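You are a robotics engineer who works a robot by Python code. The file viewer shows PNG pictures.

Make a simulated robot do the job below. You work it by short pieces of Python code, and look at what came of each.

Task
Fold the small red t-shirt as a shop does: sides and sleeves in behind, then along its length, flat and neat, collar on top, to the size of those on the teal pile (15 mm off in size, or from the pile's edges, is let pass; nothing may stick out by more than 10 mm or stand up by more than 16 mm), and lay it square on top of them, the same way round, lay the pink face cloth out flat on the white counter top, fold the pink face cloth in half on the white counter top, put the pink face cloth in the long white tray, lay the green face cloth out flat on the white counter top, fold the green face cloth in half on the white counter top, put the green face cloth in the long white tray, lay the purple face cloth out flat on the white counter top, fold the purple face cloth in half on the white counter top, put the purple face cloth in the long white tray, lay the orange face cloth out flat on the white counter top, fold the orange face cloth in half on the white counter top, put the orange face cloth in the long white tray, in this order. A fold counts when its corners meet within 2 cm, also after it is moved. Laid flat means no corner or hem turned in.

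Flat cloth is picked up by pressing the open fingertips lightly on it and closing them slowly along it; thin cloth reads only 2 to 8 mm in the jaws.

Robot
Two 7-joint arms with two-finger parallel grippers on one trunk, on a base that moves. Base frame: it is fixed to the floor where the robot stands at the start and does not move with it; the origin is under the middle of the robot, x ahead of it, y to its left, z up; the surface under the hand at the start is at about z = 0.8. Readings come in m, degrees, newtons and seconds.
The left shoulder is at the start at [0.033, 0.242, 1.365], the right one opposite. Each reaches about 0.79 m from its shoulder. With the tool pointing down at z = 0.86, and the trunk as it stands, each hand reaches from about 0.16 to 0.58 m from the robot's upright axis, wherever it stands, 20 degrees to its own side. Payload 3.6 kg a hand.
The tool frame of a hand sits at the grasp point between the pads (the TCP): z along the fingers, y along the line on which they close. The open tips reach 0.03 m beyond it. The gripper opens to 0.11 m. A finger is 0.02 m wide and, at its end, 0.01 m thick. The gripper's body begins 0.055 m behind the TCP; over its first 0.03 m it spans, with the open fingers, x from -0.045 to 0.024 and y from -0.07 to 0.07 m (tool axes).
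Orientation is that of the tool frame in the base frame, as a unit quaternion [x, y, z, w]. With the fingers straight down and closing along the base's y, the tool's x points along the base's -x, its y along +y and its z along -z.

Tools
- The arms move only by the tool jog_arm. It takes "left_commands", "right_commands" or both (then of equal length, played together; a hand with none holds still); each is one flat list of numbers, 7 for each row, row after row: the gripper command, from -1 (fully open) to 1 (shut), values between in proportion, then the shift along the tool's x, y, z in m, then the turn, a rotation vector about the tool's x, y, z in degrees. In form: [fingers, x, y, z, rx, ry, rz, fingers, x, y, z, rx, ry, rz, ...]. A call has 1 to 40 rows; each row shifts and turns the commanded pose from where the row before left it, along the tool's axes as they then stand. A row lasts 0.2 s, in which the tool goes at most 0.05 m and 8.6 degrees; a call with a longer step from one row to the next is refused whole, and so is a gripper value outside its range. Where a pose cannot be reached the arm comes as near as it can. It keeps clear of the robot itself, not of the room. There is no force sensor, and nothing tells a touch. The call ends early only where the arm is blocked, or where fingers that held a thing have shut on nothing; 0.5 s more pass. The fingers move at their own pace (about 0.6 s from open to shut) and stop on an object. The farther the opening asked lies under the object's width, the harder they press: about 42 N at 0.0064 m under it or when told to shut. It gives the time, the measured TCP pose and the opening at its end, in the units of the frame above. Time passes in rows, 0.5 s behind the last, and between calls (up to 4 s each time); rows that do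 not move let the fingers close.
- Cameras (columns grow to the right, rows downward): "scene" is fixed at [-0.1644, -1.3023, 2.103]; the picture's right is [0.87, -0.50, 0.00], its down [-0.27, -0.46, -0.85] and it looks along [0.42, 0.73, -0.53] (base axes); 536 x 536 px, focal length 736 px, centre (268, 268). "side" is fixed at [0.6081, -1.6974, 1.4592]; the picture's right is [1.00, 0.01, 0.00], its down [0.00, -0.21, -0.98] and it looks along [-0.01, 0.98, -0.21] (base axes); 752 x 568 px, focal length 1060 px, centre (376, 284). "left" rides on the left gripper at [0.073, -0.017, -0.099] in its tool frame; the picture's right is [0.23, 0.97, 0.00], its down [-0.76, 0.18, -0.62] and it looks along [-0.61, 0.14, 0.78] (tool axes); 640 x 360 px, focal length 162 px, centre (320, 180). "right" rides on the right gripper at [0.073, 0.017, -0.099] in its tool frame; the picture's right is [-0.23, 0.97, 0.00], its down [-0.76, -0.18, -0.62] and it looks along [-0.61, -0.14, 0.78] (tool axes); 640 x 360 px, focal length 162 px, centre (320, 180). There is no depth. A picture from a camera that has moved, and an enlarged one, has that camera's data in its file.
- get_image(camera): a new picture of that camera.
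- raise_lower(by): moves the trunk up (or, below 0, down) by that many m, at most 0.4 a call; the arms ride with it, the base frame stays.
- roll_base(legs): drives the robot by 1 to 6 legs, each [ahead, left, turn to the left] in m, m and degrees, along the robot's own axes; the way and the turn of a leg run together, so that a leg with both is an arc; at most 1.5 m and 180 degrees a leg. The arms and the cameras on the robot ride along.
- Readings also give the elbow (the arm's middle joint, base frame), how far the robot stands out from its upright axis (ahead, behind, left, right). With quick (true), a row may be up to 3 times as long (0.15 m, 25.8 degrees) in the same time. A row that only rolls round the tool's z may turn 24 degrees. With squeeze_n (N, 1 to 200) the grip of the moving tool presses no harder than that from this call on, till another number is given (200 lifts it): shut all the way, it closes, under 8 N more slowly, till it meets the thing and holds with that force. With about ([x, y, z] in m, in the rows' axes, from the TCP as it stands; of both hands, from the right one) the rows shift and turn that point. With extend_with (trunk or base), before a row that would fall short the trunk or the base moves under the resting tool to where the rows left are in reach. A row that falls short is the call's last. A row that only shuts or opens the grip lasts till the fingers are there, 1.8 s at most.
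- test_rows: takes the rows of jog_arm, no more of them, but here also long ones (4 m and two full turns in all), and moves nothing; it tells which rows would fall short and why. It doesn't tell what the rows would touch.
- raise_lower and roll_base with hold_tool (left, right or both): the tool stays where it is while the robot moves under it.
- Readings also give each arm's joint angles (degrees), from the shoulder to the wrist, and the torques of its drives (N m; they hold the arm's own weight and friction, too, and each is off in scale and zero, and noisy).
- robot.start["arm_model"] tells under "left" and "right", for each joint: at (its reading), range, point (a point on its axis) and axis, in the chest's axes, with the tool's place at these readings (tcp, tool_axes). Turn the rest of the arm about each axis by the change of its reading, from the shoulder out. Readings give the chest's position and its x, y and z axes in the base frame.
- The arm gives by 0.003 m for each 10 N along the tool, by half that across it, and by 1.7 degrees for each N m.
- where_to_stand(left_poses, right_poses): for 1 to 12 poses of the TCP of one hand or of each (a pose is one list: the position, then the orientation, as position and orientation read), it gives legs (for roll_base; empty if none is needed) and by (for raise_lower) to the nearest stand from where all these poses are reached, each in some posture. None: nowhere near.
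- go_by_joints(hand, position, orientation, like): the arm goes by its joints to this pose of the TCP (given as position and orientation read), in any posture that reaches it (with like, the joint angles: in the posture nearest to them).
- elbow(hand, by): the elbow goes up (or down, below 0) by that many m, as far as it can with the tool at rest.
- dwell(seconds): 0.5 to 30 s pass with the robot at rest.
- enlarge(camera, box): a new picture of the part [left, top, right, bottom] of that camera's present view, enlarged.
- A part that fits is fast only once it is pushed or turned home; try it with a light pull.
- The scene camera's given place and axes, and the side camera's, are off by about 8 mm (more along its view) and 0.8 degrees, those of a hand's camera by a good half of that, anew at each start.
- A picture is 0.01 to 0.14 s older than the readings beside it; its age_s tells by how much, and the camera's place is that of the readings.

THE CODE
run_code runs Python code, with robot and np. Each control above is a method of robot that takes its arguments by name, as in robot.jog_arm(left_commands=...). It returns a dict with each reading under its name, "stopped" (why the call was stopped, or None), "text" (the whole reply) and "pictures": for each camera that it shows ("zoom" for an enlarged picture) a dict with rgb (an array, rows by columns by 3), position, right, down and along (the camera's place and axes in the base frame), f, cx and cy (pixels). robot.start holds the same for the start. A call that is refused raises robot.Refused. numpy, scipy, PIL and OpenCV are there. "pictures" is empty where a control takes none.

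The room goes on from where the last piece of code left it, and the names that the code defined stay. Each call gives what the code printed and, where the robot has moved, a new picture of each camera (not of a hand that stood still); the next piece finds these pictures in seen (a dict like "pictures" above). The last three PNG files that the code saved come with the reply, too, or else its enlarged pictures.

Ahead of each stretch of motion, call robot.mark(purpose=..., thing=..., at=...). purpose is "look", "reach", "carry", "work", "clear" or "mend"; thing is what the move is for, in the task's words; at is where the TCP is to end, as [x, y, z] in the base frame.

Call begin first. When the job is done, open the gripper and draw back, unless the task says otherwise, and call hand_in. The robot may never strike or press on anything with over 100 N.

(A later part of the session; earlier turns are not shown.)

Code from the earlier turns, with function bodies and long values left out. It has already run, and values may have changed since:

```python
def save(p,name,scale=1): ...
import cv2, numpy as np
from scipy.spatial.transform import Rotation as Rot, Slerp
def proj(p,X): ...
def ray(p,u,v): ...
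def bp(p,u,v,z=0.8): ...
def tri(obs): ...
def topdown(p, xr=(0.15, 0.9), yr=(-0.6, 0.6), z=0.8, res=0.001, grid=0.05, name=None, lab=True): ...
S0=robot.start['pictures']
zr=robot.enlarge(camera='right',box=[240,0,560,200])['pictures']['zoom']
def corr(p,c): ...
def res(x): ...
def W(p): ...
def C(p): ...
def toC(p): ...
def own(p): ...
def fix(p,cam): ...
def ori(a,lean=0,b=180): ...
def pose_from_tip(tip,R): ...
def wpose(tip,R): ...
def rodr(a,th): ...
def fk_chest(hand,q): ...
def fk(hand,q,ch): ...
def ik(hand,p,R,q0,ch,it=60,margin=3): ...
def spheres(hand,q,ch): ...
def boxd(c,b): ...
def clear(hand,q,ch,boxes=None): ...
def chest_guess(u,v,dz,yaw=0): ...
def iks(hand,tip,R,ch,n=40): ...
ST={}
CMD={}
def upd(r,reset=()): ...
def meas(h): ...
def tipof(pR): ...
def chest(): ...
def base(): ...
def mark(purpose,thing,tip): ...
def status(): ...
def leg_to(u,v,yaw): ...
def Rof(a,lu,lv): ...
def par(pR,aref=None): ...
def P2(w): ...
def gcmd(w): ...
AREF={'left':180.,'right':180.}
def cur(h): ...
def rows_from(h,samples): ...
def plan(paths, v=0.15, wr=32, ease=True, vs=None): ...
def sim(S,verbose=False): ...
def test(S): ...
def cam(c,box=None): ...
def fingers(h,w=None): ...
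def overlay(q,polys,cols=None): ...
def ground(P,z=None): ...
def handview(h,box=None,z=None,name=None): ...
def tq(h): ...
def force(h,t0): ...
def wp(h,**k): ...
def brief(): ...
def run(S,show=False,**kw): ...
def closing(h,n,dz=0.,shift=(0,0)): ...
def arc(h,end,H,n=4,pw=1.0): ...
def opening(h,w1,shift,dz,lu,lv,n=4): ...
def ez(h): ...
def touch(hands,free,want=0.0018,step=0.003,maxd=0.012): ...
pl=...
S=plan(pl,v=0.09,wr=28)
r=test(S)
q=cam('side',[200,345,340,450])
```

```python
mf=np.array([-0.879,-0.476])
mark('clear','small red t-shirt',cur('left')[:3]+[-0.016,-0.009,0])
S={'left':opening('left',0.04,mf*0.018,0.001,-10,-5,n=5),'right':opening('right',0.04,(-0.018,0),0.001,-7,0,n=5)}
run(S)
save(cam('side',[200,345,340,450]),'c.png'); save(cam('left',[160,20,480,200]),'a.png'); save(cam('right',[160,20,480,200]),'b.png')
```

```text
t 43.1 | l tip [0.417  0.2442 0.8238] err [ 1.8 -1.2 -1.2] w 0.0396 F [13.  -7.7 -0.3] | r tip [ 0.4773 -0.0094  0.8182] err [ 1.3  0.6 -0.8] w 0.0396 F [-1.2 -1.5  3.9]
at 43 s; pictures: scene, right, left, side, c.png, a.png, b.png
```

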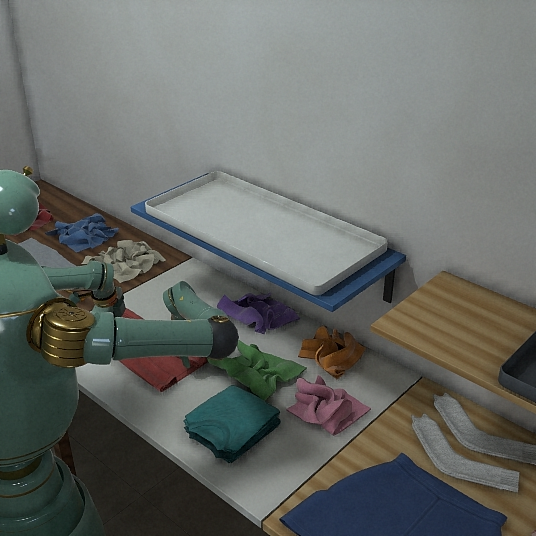

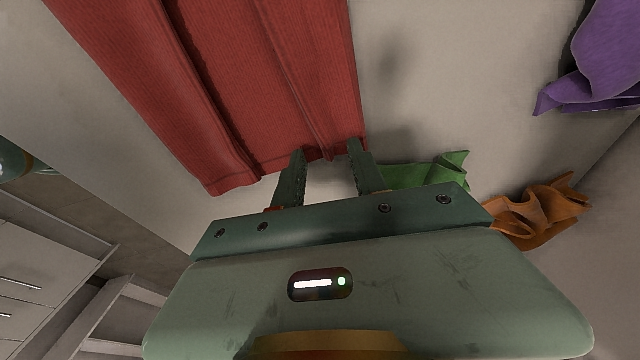

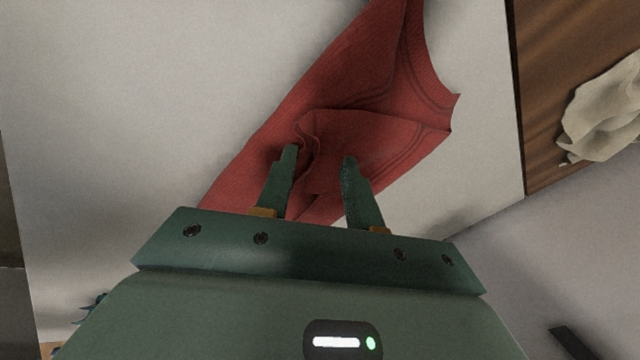

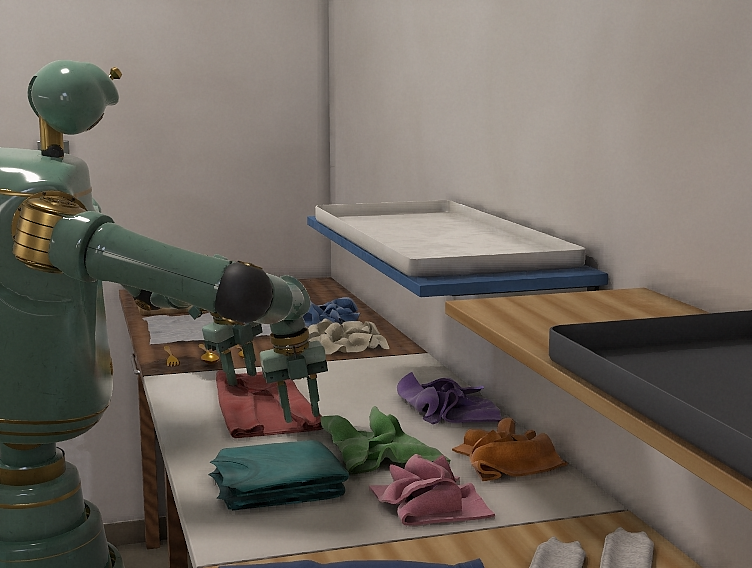

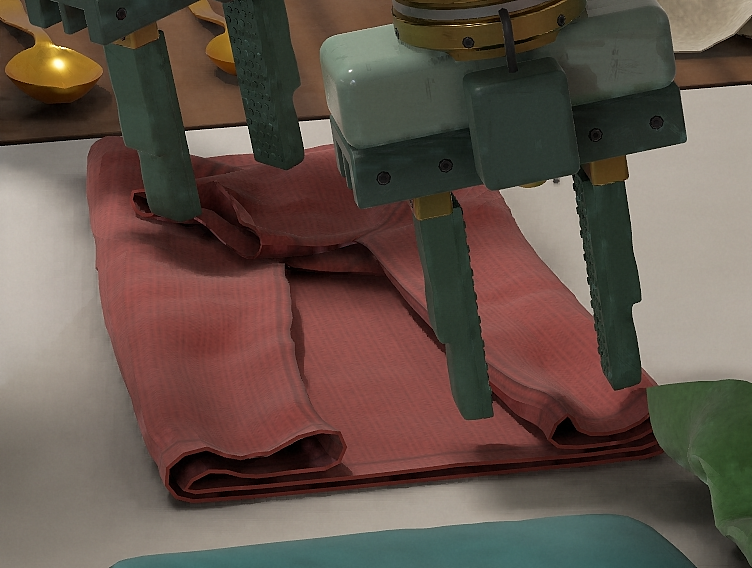

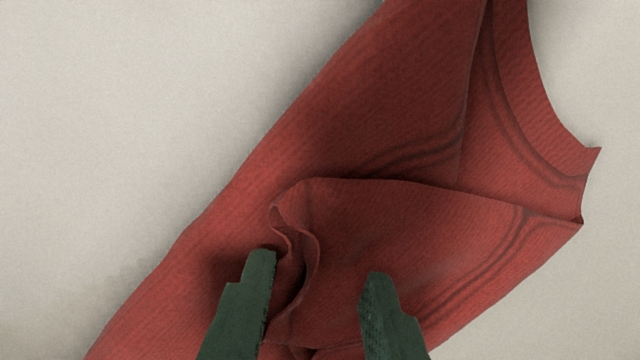

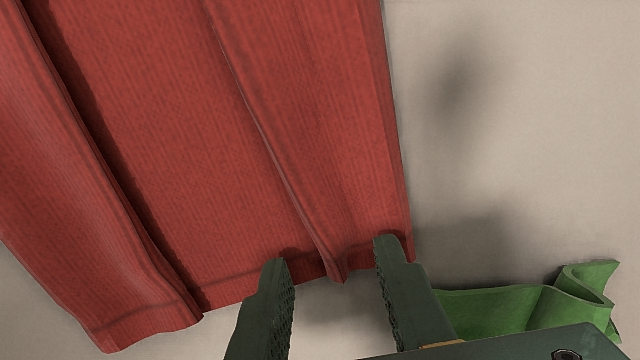

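```python
def chest_guess(u,v,dz,yaw=0):
    Rz=Rot.from_euler('z',yaw,degrees=True).as_matrix(); pit=2+6*(-dz/0.17)
    return (np.array([u,v,1.3656+dz])+Rz@[0.017+0.034*(-dz/0.17),0,0],Rz@Rot.from_euler('y',pit,degrees=True).as_matrix())
def armgap(ql,qr,ch):
    A=spheres('left',ql,ch); B=spheres('right',qr,ch)
    a=np.array([c for c,r in A]); b=np.array([c for c,r in B]); ra=np.array([r for c,r in A]); rb=np.array([r for c,r in B])
    return (np.linalg.norm(a[:,None]-b[None],axis=2)-ra[:,None]-rb[None]).min()
def dense(ws,n=4):
    ws=np.array(ws,float); return np.concatenate([np.linspace(ws[i],ws[i+1],n+1)[1:] for i in range(len(ws)-1)])
def follow(h,ws,q,ch):
    Q=[];E=[]
    for w in ws:
        q,e=ik(h,*P2(w),q,ch,it=25,margin=2); Q.append(q);E.append(e)
    return np.array(Q),np.array(E)
Lw=[[0.368,-0.005,0.80,180,-4,-4,0],[0.37,0.05,0.89,180,-10,3,0],[0.375,0.16,0.92,180,-12,8,0],[0.38,0.26,0.89,180,-10,12,0],[0.385,0.305,0.83,180,-6,15,0],[0.385,0.33,0.83,180,-5,0,0],[0.377,0.17,0.80,180,-4,-4,0],[0.32,0.17,0.92,172,-6,0,0],[0.29,0.15,1.02,160,-5,0,0]]
Rw=[[0.492,-0.008,0.80,0,2,-4,0],[0.495,0.05,0.89,0,-4,3,0],[0.50,0.16,0.92,0,-6,8,0],[0.505,0.26,0.89,0,-4,12,0],[0.51,0.30,0.83,0,0,15,0],[0.51,0.325,0.83,0,0,0,0],[0.503,0.165,0.80,0,2,-4,0],[0.445,0.15,0.92,-8,0,0,0],[0.41,0.105,1.02,-20,3,0,0]]
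qL0=np.array(ST['left_joint angles']); qR0=np.array(ST['right_joint angles'])
import itertools,time
t0=time.time()
for bu,bv,yaw,dz in [(0.004,0.129,-0.7,-0.17),(0.03,0.13,15,-0.17),(0.03,0.13,25,-0.17),(0.03,0.18,10,-0.17),(0.03,0.18,20,-0.17),(0.03,0.10,30,-0.17),(0.03,0.22,0,-0.17),(0.03,0.05,35,-0.17),(0.03,0.15,20,-0.23)]:
    ch=chest_guess(bu,bv,dz,yaw)
    QL,EL=follow('left',dense([cur('left')]+Lw),qL0,ch); QR,ER=follow('right',dense([cur('right')]+Rw),qR0,ch)
    g=[armgap(a,b,ch) for a,b in zip(QL[3:],QR[3:])]; c=[clear('right',b,ch) for b in QR[3:]]
    print((bu,bv,yaw,dz),'errL %.3f@%d errR %.3f@%d gap %.3f@%d clr %.3f@%d'%(EL[3:].max(),EL[3:].argmax(),ER[3:].max(),ER[3:].argmax(),min(g),np.argmin(g),min(c),np.argmin(c)),'j4min',QL[3:,3].min().round(),QR[3:,3].min().round(),'end',np.round(QL[-1]),np.round(QR[-1]))
print(time.time()-t0)
```

```text
(0.004, 0.129, -0.7, -0.17) errL 0.000@0 errR 0.075@16 gap 0.017@0 clr 0.016@8 j4min 76.0 40.0 end [  86.   11.  -71.  132.  148. -148.  159.] [  97.   16.  -81.  104. -128.  123.   65.]
(0.03, 0.13, 15, -0.17) errL 0.071@0 errR 0.000@0 gap 0.028@0 clr 0.016@8 j4min 75.0 40.0 end [  93.   -2.  -78.  124.  137. -132.  138.] [  87.   35.  -69.  126. -136.  136.   74.]
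(0.03, 0.13, 25, -0.17) errL 0.138@0 errR 0.000@0 gap 0.028@20 clr -0.003@9 j4min 74.0 63.0 end [  94.  -10.  -79.  117.  133. -129.  127.] [  85.   49.  -65.  135. -131.  133.   82.]
(0.03, 0.18, 10, -0.17) errL 0.101@0 errR 0.000@0 gap 0.020@0 clr 0.016@8 j4min 71.0 51.0 end [  95.   -7.  -80.  119.  135. -129.  142.] [  88.   39.  -69.  127. -134.  134.   68.]
(0.03, 0.18, 20, -0.17) errL 0.137@1 errR 0.000@0 gap 0.028@3 clr 0.014@11 j4min 74.0 70.0 end [  95.  -15.  -80.  112.  132. -128.  132.] [  86.   53.  -66.  136. -129.  132.   75.]
(0.03, 0.1, 30, -0.17) errL 0.112@0 errR 0.000@0 gap 0.028@20 clr -0.019@9 j4min 78.0 62.0 end [  94.   -8.  -79.  118.  133. -129.  121.] [  85.   50.  -64.  136. -132.  134.   86.]
(0.03, 0.22, 0, -0.17) errL 0.067@0 errR 0.000@0 gap 0.011@0 clr 0.016@8 j4min 64.0 44.0 end [  96.   -6.  -80.  118.  135. -128.  150.] [  90.   33.  -72.  121. -135.  133.   58.]
(0.03, 0.05, 35, -0.17) errL 0.100@0 errR 0.000@0 gap 0.028@20 clr -0.033@8 j4min 76.0 52.0 end [  91.   -3.  -77.  120.  134. -132.  114.] [  84.   46.  -64.  133. -134.  135.   91.]
(0.03, 0.15, 20, -0.23) errL 0.105@0 errR 0.000@0 gap 0.028@2 clr -0.001@10 j4min 81.0 70.0 end [ 111.  -10.  -75.  115.  142. -121.  128.] [  97.   45.  -63.  132. -125.  140.   77.]
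0.9305038452148438
at 43 s; pictures: none, as the robot has not moved
```

```python
Lw=[[0.368,-0.005,0.80,180,-4,-3,0],[0.37,0.05,0.89,180,-10,3,0],[0.375,0.16,0.915,180,-12,8,0],[0.38,0.26,0.89,180,-10,10,0],[0.385,0.305,0.83,180,-6,12,0],[0.385,0.335,0.83,180,-5,0,0],[0.377,0.17,0.80,180,-4,-4,0],[0.32,0.17,0.92,172,-6,0,0],[0.29,0.15,1.02,160,-5,0,0]]
Rw=[[0.492,-0.008,0.80,0,2,-3,0],[0.495,0.05,0.89,0,-4,3,0],[0.50,0.16,0.915,0,-6,8,0],[0.505,0.26,0.89,0,-4,10,0],[0.51,0.30,0.83,0,0,12,0],[0.51,0.33,0.83,0,0,0,0],[0.503,0.165,0.80,0,2,-4,0],[0.445,0.15,0.92,-8,0,0,0],[0.41,0.105,1.02,-20,3,0,0]]
for bu,bv,yaw,dz in itertools.product([0.02,0.045],[0.10,0.13,0.16],[2,7,12],[-0.17]):
    ch=chest_guess(bu,bv,dz,yaw)
    QL,EL=follow('left',dense([cur('left')]+Lw),qL0,ch); QR,ER=follow('right',dense([cur('right')]+Rw),qR0,ch)
    g=[armgap(a,b,ch) for a,b in zip(QL[3:],QR[3:])]; c=[clear('right',b,ch) for b in QR[3:]]
    print((bu,bv,yaw,dz),'errL %.3f@%d errR %.3f@%d gap %.3f@%d clr %.3f@%d'%(EL[3:].max(),EL[3:].argmax(),ER[3:].max(),ER[3:].argmax(),min(g),np.argmin(g),min(c),np.argmin(c)),'j4min',QR[3:,3].min().round(),np.round(QL[3]),np.round(QR[19]))
```

```text
(0.02, 0.1, 2, -0.17) errL 0.000@0 errR 0.069@16 gap 0.019@21 clr 0.021@8 j4min 42.0 [  48.  -12.  -74.   85.   83. -137.  129.] [  82.  -21.  -97.   46. -135.   99.   43.]
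(0.02, 0.1, 7, -0.17) errL 0.000@0 errR 0.043@16 gap 0.017@20 clr 0.021@8 j4min 36.0 [  46.  -17.  -74.   79.   79. -135.  123.] [  80.  -21.  -90.   41. -144.  105.   38.]
(0.02, 0.1, 12, -0.17) errL 0.000@0 errR 0.020@16 gap 0.024@16 clr 0.021@13 j4min 33.0 [  51.  -21.  -80.   74.   80. -127.  119.] [  80.  -21.  -90.   35. -144.  107.   35.]
(0.02, 0.13, 2, -0.17) errL 0.000@0 errR 0.045@16 gap 0.016@20 clr 0.021@8 j4min 39.0 [  48.  -18.  -73.   77.   79. -133.  126.] [  79.  -21.  -90.   45. -146.  106.   36.]
(0.02, 0.13, 7, -0.17) errL 0.000@0 errR 0.022@16 gap 0.023@17 clr 0.021@13 j4min 38.0 [  58.  -21.  -86.   72.   85. -120.  123.] [  79.  -21.  -90.   39. -146.  108.   34.]
(0.02, 0.13, 12, -0.17) errL 0.037@0 errR 0.000@0 gap 0.028@0 clr 0.021@13 j4min 33.0 [  53.  -21.  -82.   72.   81. -124.  120.] [  80.  -21.  -89.   33. -146.  110.   31.]
(0.02, 0.16, 2, -0.17) errL 0.002@0 errR 0.024@16 gap 0.021@17 clr 0.021@13 j4min 41.0 [  64.  -21.  -90.   69.   89. -113.  125.] [  79.  -21.  -90.   43. -147.  109.   32.]
(0.02, 0.16, 7, -0.17) errL 0.049@0 errR 0.001@16 gap 0.023@0 clr 0.021@13 j4min 36.0 [  54.  -21.  -80.   69.   80. -123.  123.] [  79.  -21.  -90.   36. -146.  110.   30.]
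(0.02, 0.16, 12, -0.17) errL 0.084@0 errR 0.000@0 gap 0.023@1 clr 0.021@13 j4min 49.0 [  67.  -21.  -98.   69.   93. -108.  124.] [  80.  -11.  -91.   49. -146.  112.   37.]
(0.045, 0.1, 2, -0.17) errL 0.000@0 errR 0.062@16 gap 0.023@21 clr 0.021@8 j4min 46.0 [  47.  -11.  -77.   89.   86. -138.  135.] [  81.  -21.  -97.   49. -136.  102.   46.]
(0.045, 0.1, 7, -0.17) errL 0.000@0 errR 0.035@16 gap 0.021@20 clr 0.021@13 j4min 44.0 [  46.  -16.  -77.   84.   82. -137.  130.] [  79.  -21.  -90.   45. -146.  108.   40.]
(0.045, 0.1, 12, -0.17) errL 0.000@0 errR 0.012@16 gap 0.028@16 clr 0.021@13 j4min 38.0 [  44.  -21.  -78.   79.   78. -136.  123.] [  79.  -21.  -90.   39. -146.  110.   38.]
(0.045, 0.13, 2, -0.17) errL 0.000@0 errR 0.037@16 gap 0.020@20 clr 0.021@8 j4min 48.0 [  47.  -17.  -77.   81.   82. -136.  132.] [  78.  -21.  -90.   49. -148.  109.   38.]
(0.045, 0.13, 7, -0.17) errL 0.000@0 errR 0.014@16 gap 0.027@16 clr 0.021@13 j4min 42.0 [  49.  -21.  -80.   76.   81. -131.  127.] [  78.  -21.  -90.   43. -148.  111.   36.]
(0.045, 0.13, 12, -0.17) errL 0.022@0 errR 0.000@0 gap 0.028@20 clr 0.021@13 j4min 45.0 [  52.  -21.  -85.   77.   82. -125.  124.] [  79.  -17.  -90.   45. -147.  113.   38.]
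(0.045, 0.16, 2, -0.17) errL 0.000@0 errR 0.016@16 gap 0.025@0 clr 0.021@13 j4min 45.0 [  60.  -21.  -89.   73.   88. -119.  130.] [  78.  -21.  -90.   46. -149.  112.   34.]
(0.045, 0.16, 7, -0.17) errL 0.038@0 errR 0.000@0 gap 0.024@0 clr 0.021@13 j4min 47.0 [  51.  -21.  -82.   73.   81. -126.  127.] [  79.  -18.  -91.   47. -148.  113.   36.]
(0.045, 0.16, 12, -0.17) errL 0.083@0 errR 0.000@0 gap 0.025@0 clr 0.021@13 j4min 57.0 [  43.  -21.  -76.   76.   74. -134.  125.] [  79.   -9.  -91.   57. -147.  115.   41.]
at 43 s; pictures: none, as the robot has not moved
```

```python
p=fix(S0['right'],'right')
for z in (0.0,0.15,0.3): print(z,bp(p,330,41,z),bp(p,286,5,z),bp(p,378,3,z))
topdown(fix(zr,'right'),xr=(-0.1,0.6),yr=(-0.5,0.5),z=0.2,res=0.0012,name='a.png')
q=cam('side',[0,368,268,568]); save(q,'b.png')
q=cam('scene',[0,380,156,536]); save(q,'c.png')
```

```text
0.0 [ 0.1974 -0.0808  0.    ] [-0.0937 -0.2369  0.    ] [0.1907 0.2619 0.    ]
0.15 [ 0.1995 -0.0895  0.15  ] [-0.062  -0.2297  0.15  ] [0.1935 0.2184 0.15  ]
0.3 [ 0.2015 -0.0982  0.3   ] [-0.0304 -0.2226  0.3   ] [0.1962 0.1748 0.3   ]
at 43 s; pictures: a.png, b.png, c.png
```

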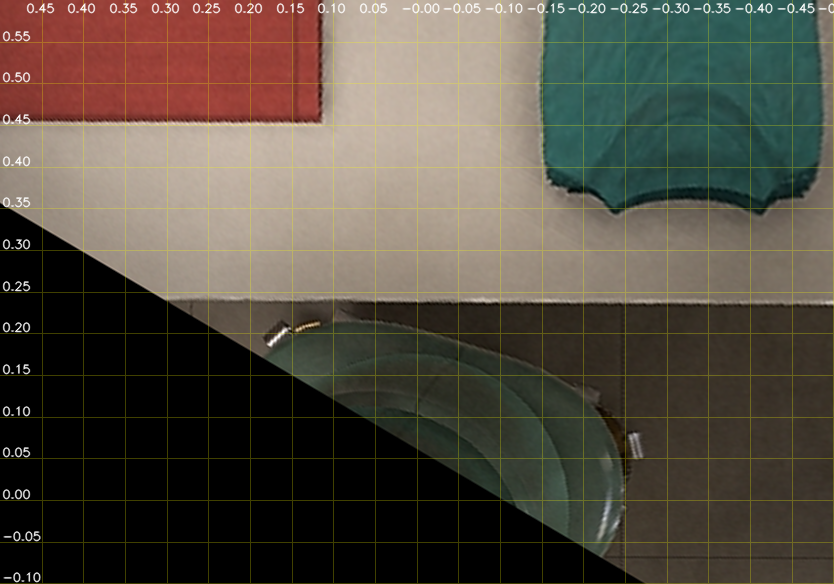

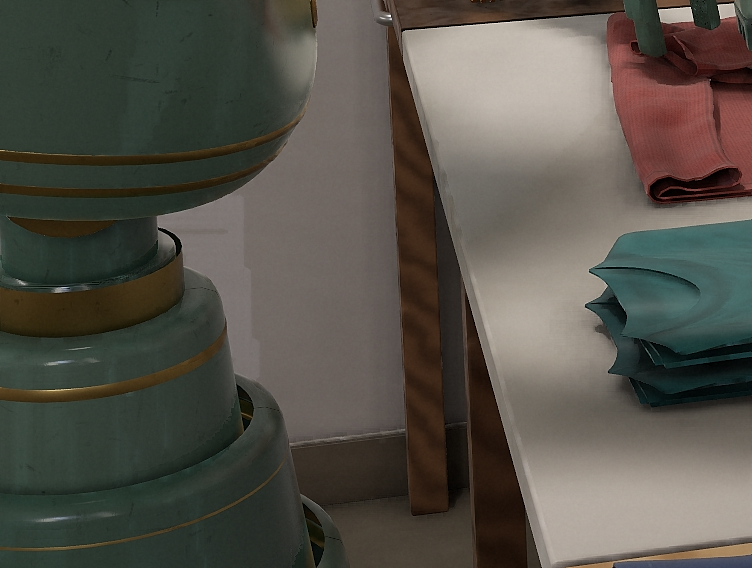

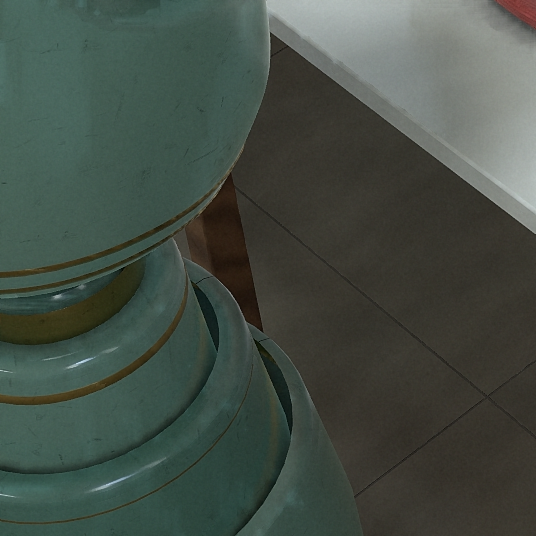

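```python
def sim(S,verbose=False):
    ch=chest(); Q={}
    for h in ('left','right'):
        q=np.array(ST[h+'_joint angles'])
        if h not in S: Q[h]=[q]*len(next(iter(S.values()))); continue
        Q[h],E=follow(h,S[h],q,ch); c=[clear(h,x,ch) for x in Q[h]]
        if verbose:
            for w,x,cc,e in zip(S[h],Q[h],c,E): print(h,w,np.round(x),round(cc,3),round(e,4))
        print(' sim',h,len(E),'rows; end q',np.round(Q[h][-1]),'min clr %.3f@%d max err %.4f@%d'%(min(c),np.argmin(c),E.max(),E.argmax()))
    g=[armgap(a,b,ch) for a,b in zip(Q['left'],Q['right'])]; print(' gap %.3f@%d'%(min(g),np.argmin(g)))
def go(pl,purpose,thing,h=None,force=False,**k):
    S=plan(pl,**k); sim(S); r=test(S)
    if 'every row' not in r['text'] and not force: raise RuntimeError('not in reach')
    mark(purpose,thing,S[h or list(S)[0]][-1][:3]); run(S); return S
SH='small red t-shirt'
pl={'left':[[0.412,0.243,0.8195,118,0,0,0.04],[0.382,0.227,0.8185,118,0,0,0.04],[0.362,0.16,0.86,145,-2,0,0.04],[0.366,0.03,0.855,175,-4,-2,0.04],[0.367,-0.004,0.832,180,-4,-3,0.04]],
    'right':[[0.477,-0.01,0.826,88,-5,0,0.04],[0.482,-0.01,0.85,66,-2,0,0.04],[0.488,-0.009,0.856,34,0,-1,0.04],[0.491,-0.008,0.848,6,2,-2,0.04],[0.491,-0.008,0.834,0,2,-3,0.04]]}
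go(pl,'reach',SH,vs=[0.04,0.05,0.15,0.15,0.1],wr=36); status()
handview('left',[200,60,440,195],z=0.805,name='a.png'); handview('right',[200,60,440,195],z=0.805,name='b.png')
save(cam('side',[200,345,340,450]),'c.png')
```

```text
sim left 18 rows; end q [  61.  -12.  -80.   82.   93. -130.  134.] min clr 0.118@1 max err 0.0000@0
 sim right 18 rows; end q [  74.   31.  -81.   92. -140.  103.   27.] min clr 0.027@13 max err 0.0000@0
 gap 0.021@17
 test: every row is in reach
t 47.3 | l tip [ 0.3689 -0.0052  0.8301] err [ 1.9 -1.2 -1.9] w 0.0396 F [ 4.3 12.3 11. ] | r tip [ 0.492  -0.0073  0.8332] err [ 1.   0.7 -0.8] w 0.0396 F [1.8 0.  1.1]
t 47.3 base [ 0.004  0.129 -0.7  ] chest [0.0553 0.1271 1.1955] stopped None
left tip [ 0.3689 -0.0052  0.8301] err [ 1.9 -1.2 -1.9] w 0.0396 q [61.3, -12.8, -80.1, 80.7, 93.1, -129.0, 133.2] tq [11.36, -3.69, 4.56, 4.26, -0.3, 0.12, -0.1] clr 0.169
right tip [ 0.492  -0.0073  0.8332] err [ 1.   0.7 -0.8] w 0.0396 q [73.9, 30.4, -81.6, 91.6, -139.6, 102.6, 27.1] tq [13.96, 0.83, 7.75, 1.24, 0.01, 0.04, 0.16] clr 0.036
at 47 s; pictures: scene, right, left, side, a.png, b.png, c.png
```

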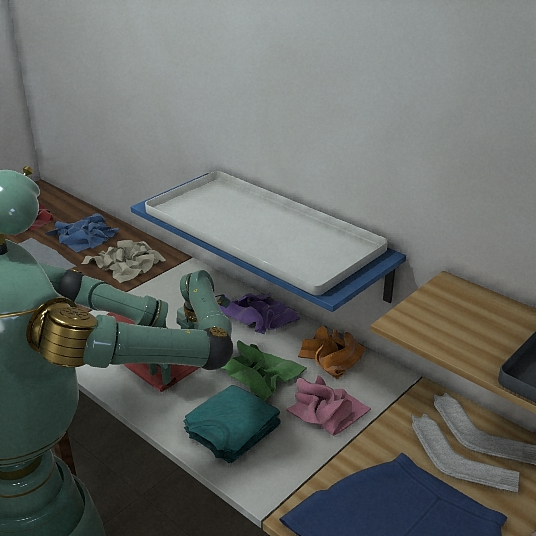

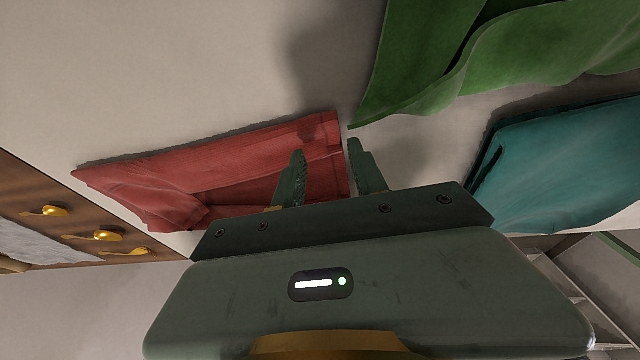

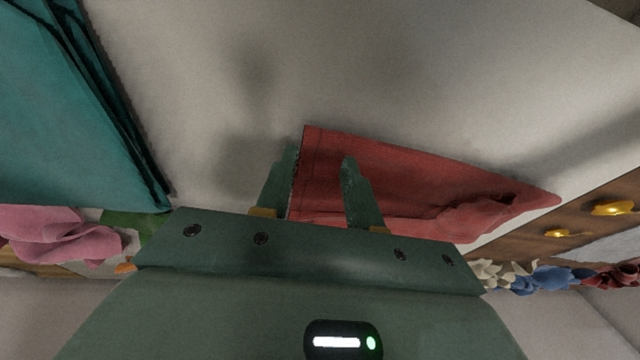

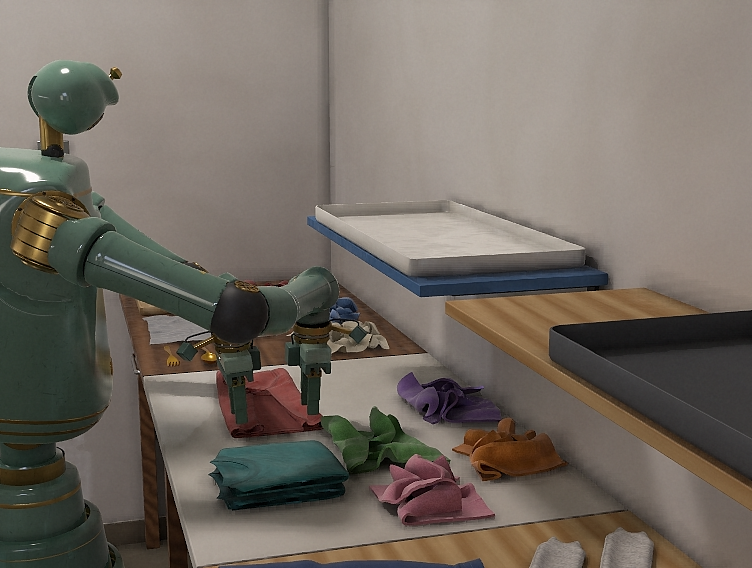

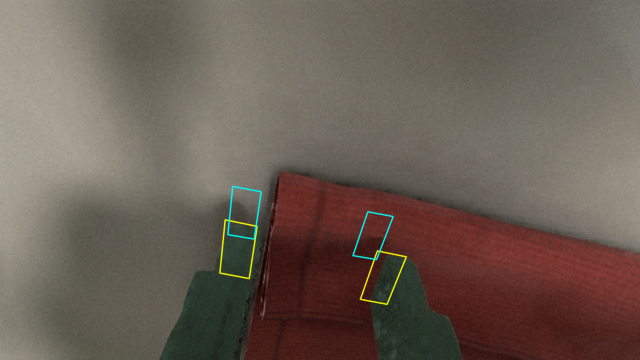

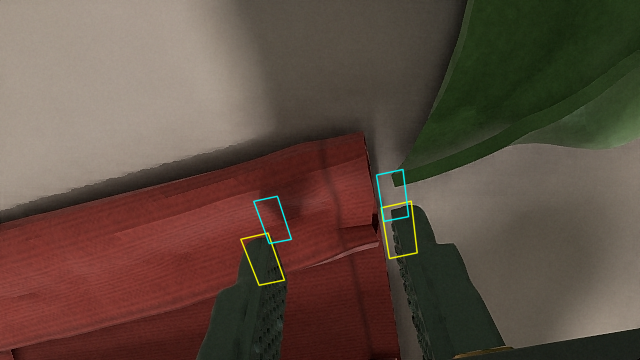

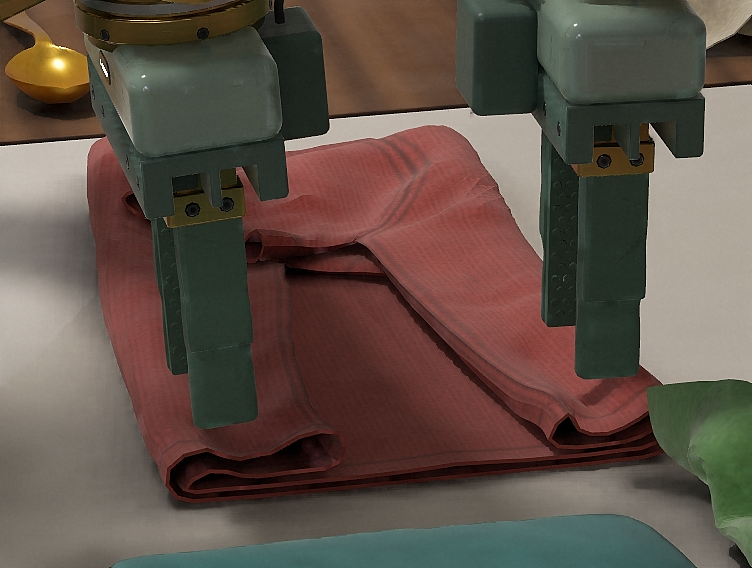

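```python
T0={h:tq(h) for h in ('left','right')}
run(plan({'left':[wp('left',u=0.366,v=-0.0015,z=0.802,lu=-3,lv=-4)],'right':[wp('right',u=0.492,v=-0.006,z=0.8,lu=1,lv=-4)]},v=0.05))
touch(['left','right'],{'left':-0.0019,'right':-0.001})
mark('work',SH,cur('left')[:3])
run({'left':closing('left',5,-0.0005,(0,0.006)),'right':closing('right',5,-0.0007,(0,0.006))})
save(cam('left',[220,90,420,200]),'a.png'); save(cam('right',[220,90,420,200]),'b.png'); save(cam('side',[210,365,335,458]),'c.png')
```

```text
t 48.7 | l tip [ 0.3681 -0.0023  0.8014] err [ 2.1 -0.8 -0.6] w 0.0396 F [ 0.4 -0.4 -0.3] | r tip [ 0.493  -0.0058  0.7997] err [ 1.   0.2 -0.3] w 0.0396 F [-0.6 -0.3  2.8]
t 49.2 | l tip [ 0.3682 -0.0024  0.8014] err [ 2.2 -0.9 -0.6] w 0.0396 F [-0.5  0.   0.4] | r tip [ 0.4932 -0.0055  0.7992] err [1.2 0.5 0.3] w 0.0396 F [-1.2 -1.2  5. ]
t 51.7 | l tip [0.3674 0.0026 0.8014] err [ 1.4 -1.9 -0.1] w 0.0065 F [ 0.4 -1.   2.6] | r tip [0.4928 0.0002 0.8001] err [0.8 0.2 1.9] w 0.0061 F [-0.8 -2.5  9.1]
at 52 s; pictures: scene, right, left, side, a.png, b.png, c.png
```

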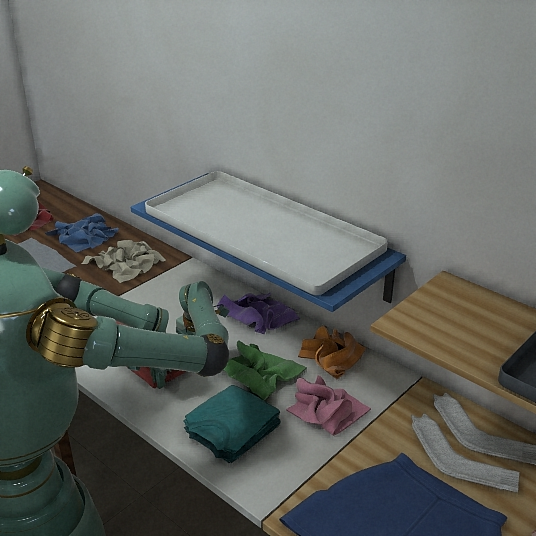

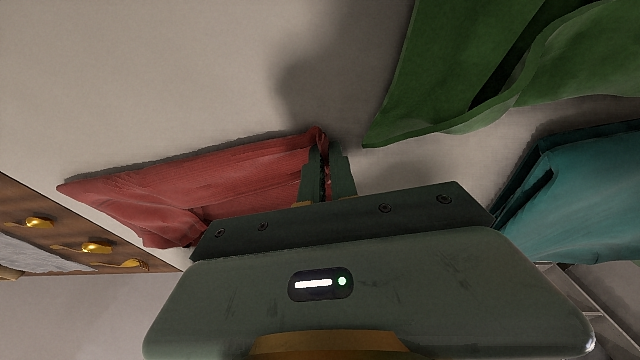

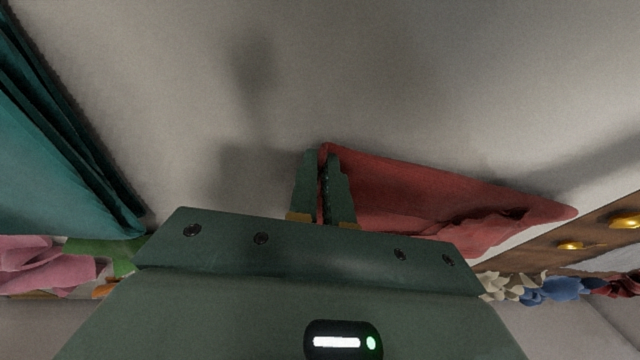

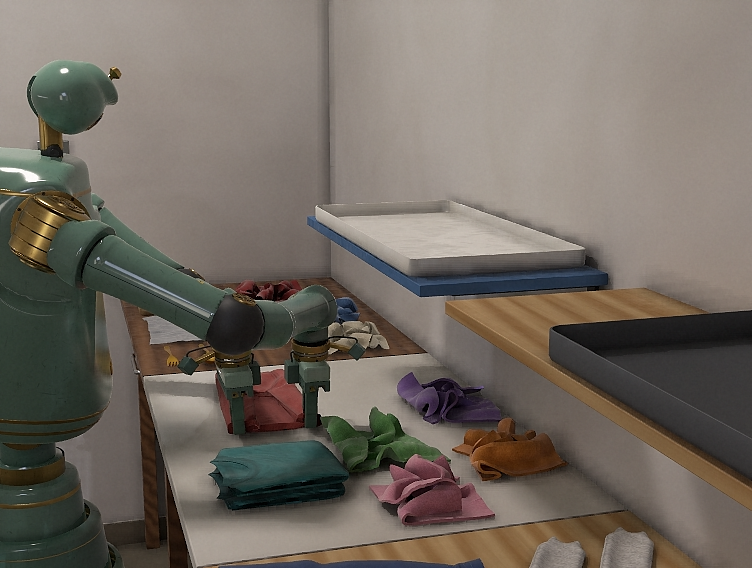

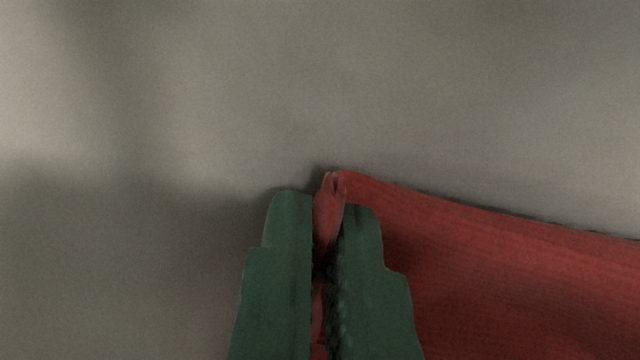

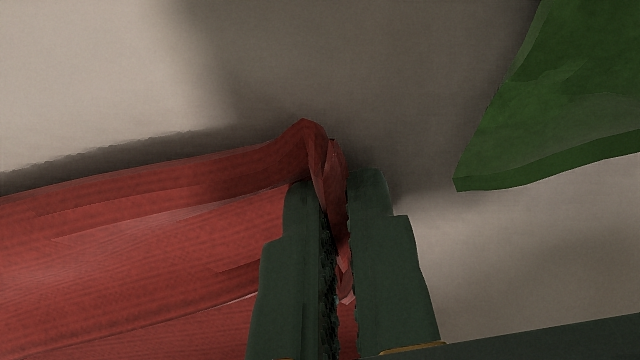

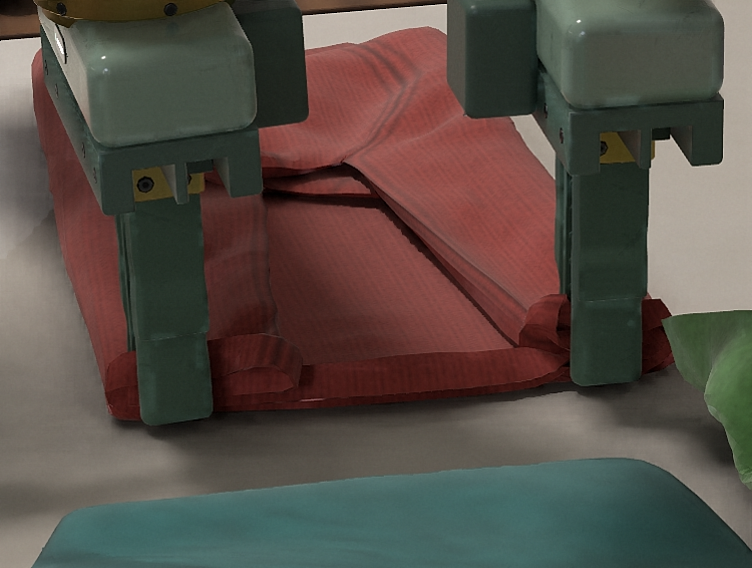

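```python
L=cur('left'); R_=cur('right')
pl={'left':[[0.366,0.012,0.835,180,-5,-1,0],[0.367,0.04,0.878,180,-8,2,0],[0.368,0.085,0.905,180,-10,6,0]],
    'right':[[0.492,0.008,0.835,0,-1,-1,0],[0.493,0.036,0.878,0,-4,2,0],[0.494,0.081,0.905,0,-6,6,0]]}
go(pl,'work',SH,v=0.09)
save(cam('side',[200,320,360,450]),'c.png')
```

```text
sim left 10 rows; end q [  67.    9.  -76.  115.  102. -133.  144.] min clr 0.169@8 max err 0.0000@0
 sim right 10 rows; end q [  86.   14.  -88.   91. -147.  115.   37.] min clr 0.032@9 max err 0.0000@0
 gap 0.017@0
 test: every row is in reach
t 54.2 | l tip [0.3707 0.0842 0.9037] err [ 2.7 -0.8 -1.3] w 0.0065 F [-1.8 -4.8 -2.1] | r tip [0.4947 0.0821 0.9036] err [ 0.7  1.1 -1.4] w 0.0047 F [-3.4 -3.1 -0.9]
at 54 s; pictures: scene, right, left, side, c.png
```

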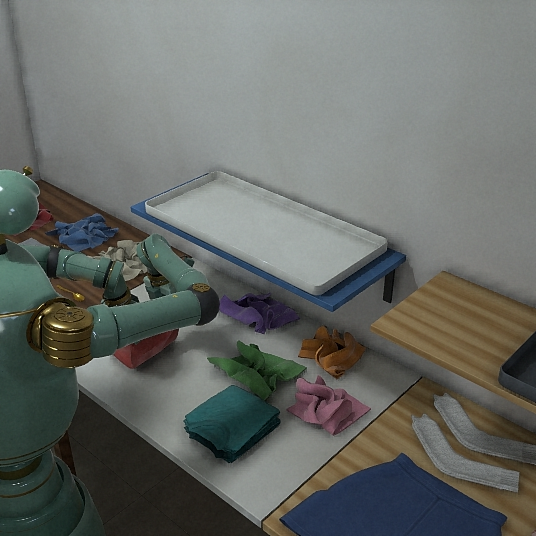

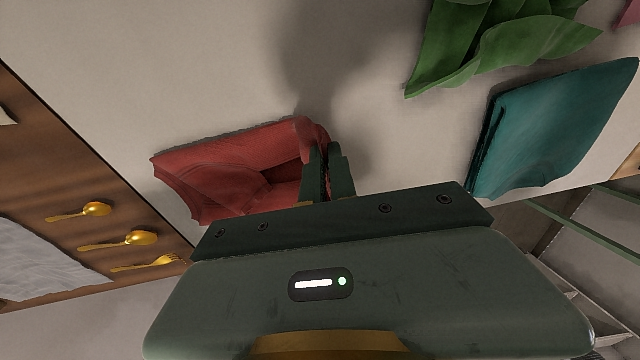

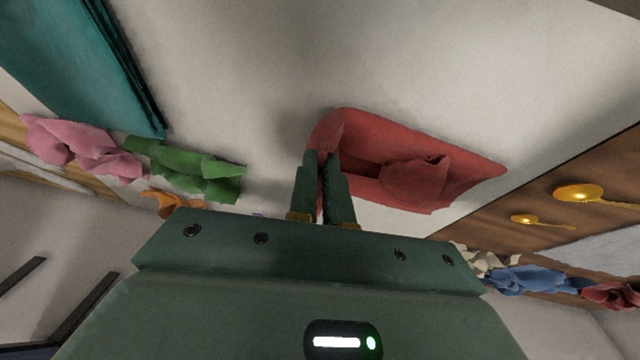

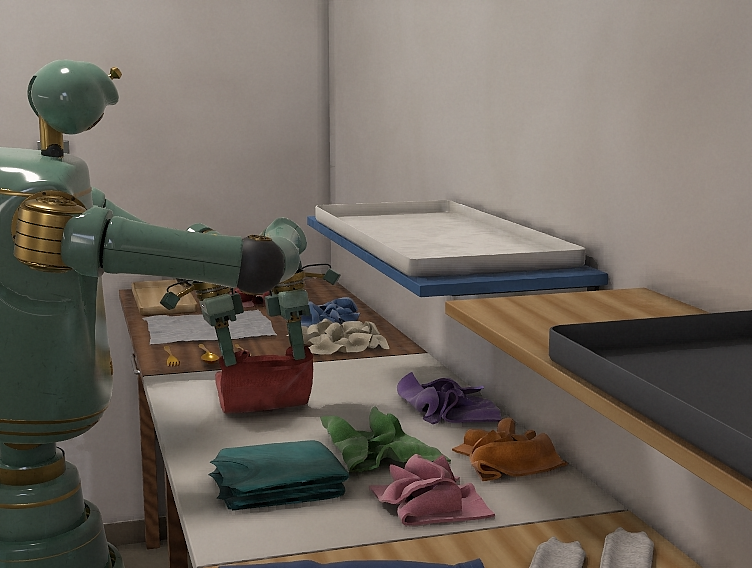

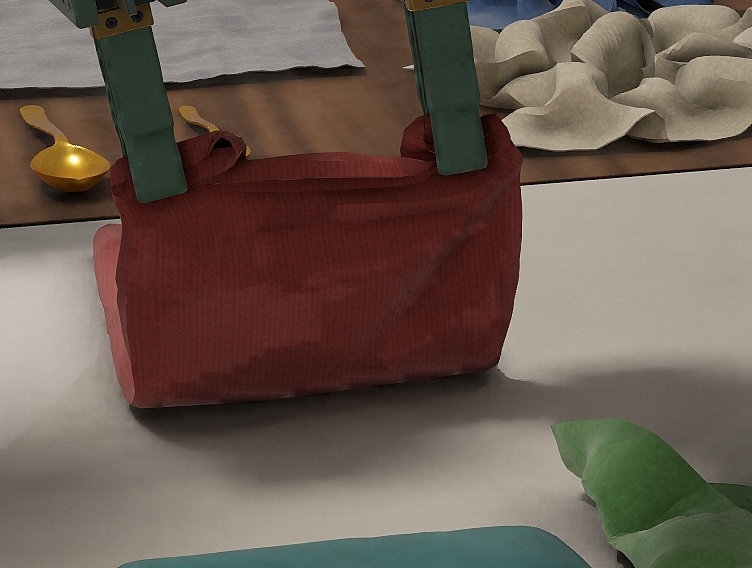

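```python
def roll(u,v,yaw=0,**k):
    b0=base(); r=robot.roll_base(legs=[leg_to(u,v,yaw)],**k); upd(r); b1=base()
    ex=[l for l in r['text'].split('\n') if not any(l.startswith(k) for k in ('t:','left','right','trunk travel','robot x','stands out','chest '))]
    if ex: print(ex)
    if not k.get('hold_tool'):
        dy=b1[2]-b0[2]; Rz=Rot.from_euler('z',dy,degrees=True).as_matrix()
        for h in CMD:
            p,R=CMD[h]; CMD[h]=(Rz@(p-[b0[0],b0[1],0])+[b1[0],b1[1],0],Rz@R); AREF[h]+=dy
    print('base',np.round(b1,4)); brief(); return r
mark('work',SH,[0.38,0.215,0.905])
roll(0.010,0.259,-0.3)
topdown(cam('left',[280,40,600,220]),xr=(0.32,0.60),yr=(0.1,0.42),z=0.803,res=0.0005,grid=0.02,name='a.png')
topdown(cam('right',[80,40,400,220]),xr=(0.32,0.60),yr=(0.1,0.42),z=0.803,res=0.0005,grid=0.02,name='b.png');
```

```text
base [ 0.0134  0.2583 -0.2   ]
t 56.1 | l tip [0.3768 0.2174 0.9037] err [-1.3  0.2 -1.3] w 0.0065 F [-2.5 -5.4 -1.2] | r tip [0.5018 0.2156 0.9039] err [-2.2  1.3 -1.1] w 0.0047 F [-3.1 -2.4 -0.3]
at 57 s; pictures: scene, right, left, side, a.png, b.png
```

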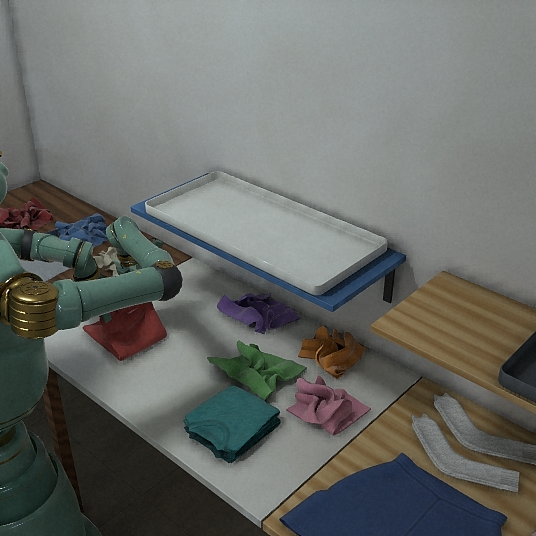

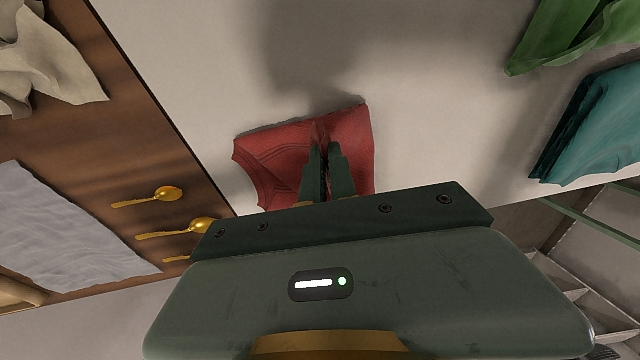

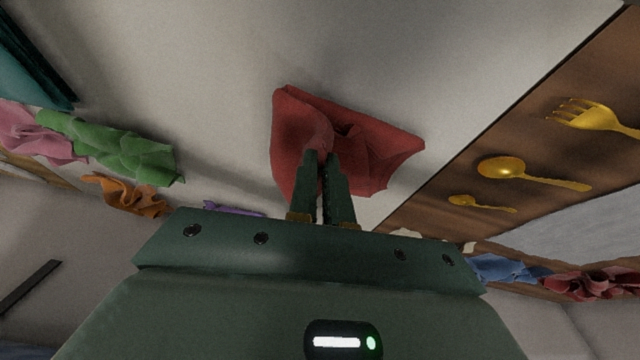

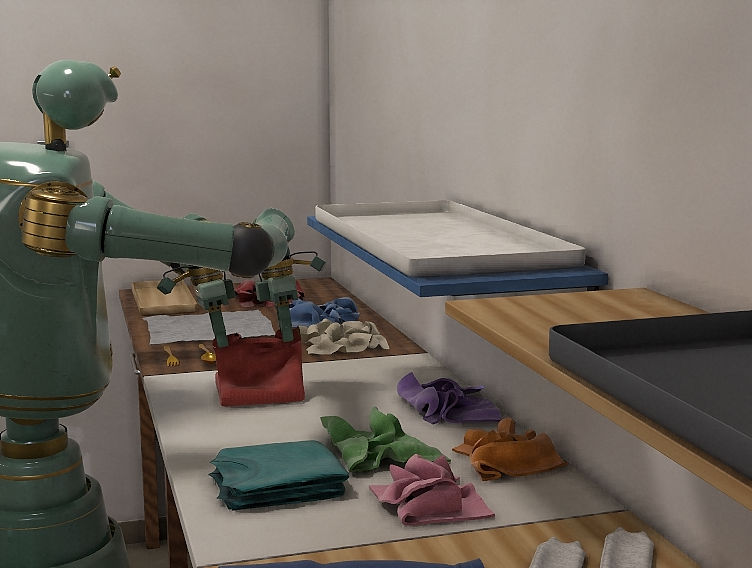

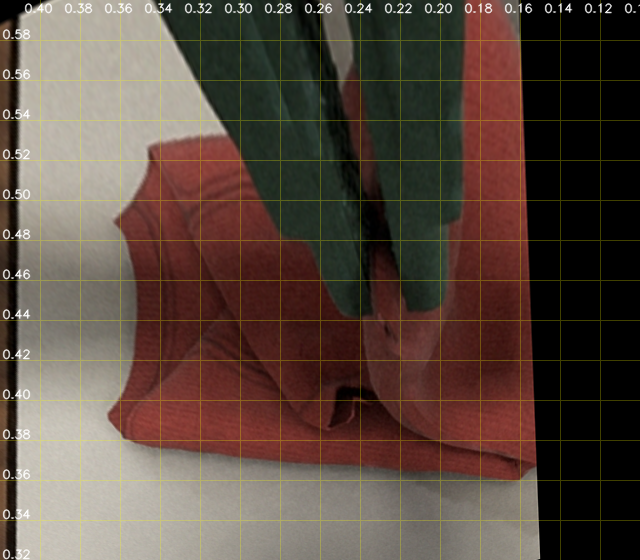

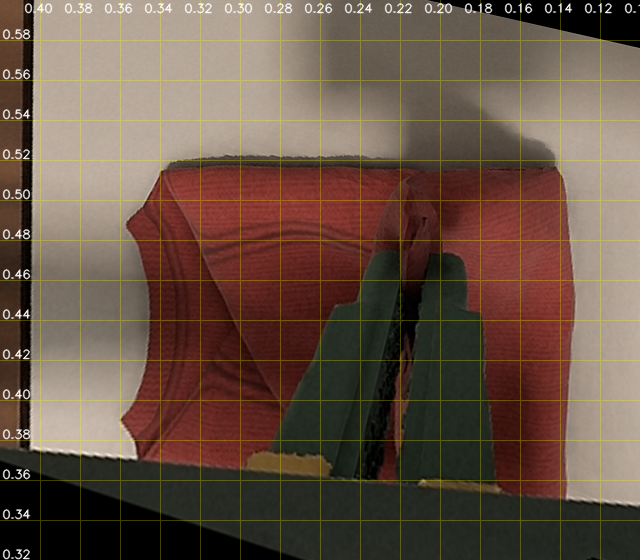

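```python
print(cur('left'),cur('right'))
pl={'left':[[0.379,0.265,0.882,180,-9,11,0],[0.381,0.296,0.834,180,-5,15,0]],
    'right':[[0.504,0.261,0.882,0,-3,11,0],[0.506,0.291,0.834,0,1,15,0]]}
go(pl,'work',SH,v=0.08)
topdown(cam('left',[120,40,520,265]),xr=(0.32,0.60),yr=(0.1,0.42),z=0.81,res=0.0005,grid=0.02,name='a.png')
topdown(cam('right',[120,40,520,265]),xr=(0.32,0.60),yr=(0.1,0.42),z=0.81,res=0.0005,grid=0.02,name='b.png');
save(cam('scene',[70,280,180,390]),'c.png')
```

```text
[  0.3781   0.2172   0.905  180.5    -10.052    5.9125   0.    ] [ 0.5041  0.2143  0.905   0.5    -6.0521  5.9474  0.    ]
 sim left 9 rows; end q [  45.   27.  -62.  121.   85. -115.  112.] min clr 0.163@7 max err 0.0000@0
 sim right 9 rows; end q [  83.  -11.  -97.   53. -142.  113.   29.] min clr 0.021@4 max err 0.0000@0
 gap 0.026@0
 test: every row is in reach
t 60.6 | l tip [0.3802 0.2955 0.8326] err [-0.8 -0.5 -1.4] w 0.0065 F [  5.9 -13.5  -3.8] | r tip [0.5036 0.292  0.8326] err [-2.4  1.  -1.4] w 0.0047 F [-3.4 -3.8  1. ]
at 61 s; pictures: scene, right, left, side, a.png, b.png, c.png
```

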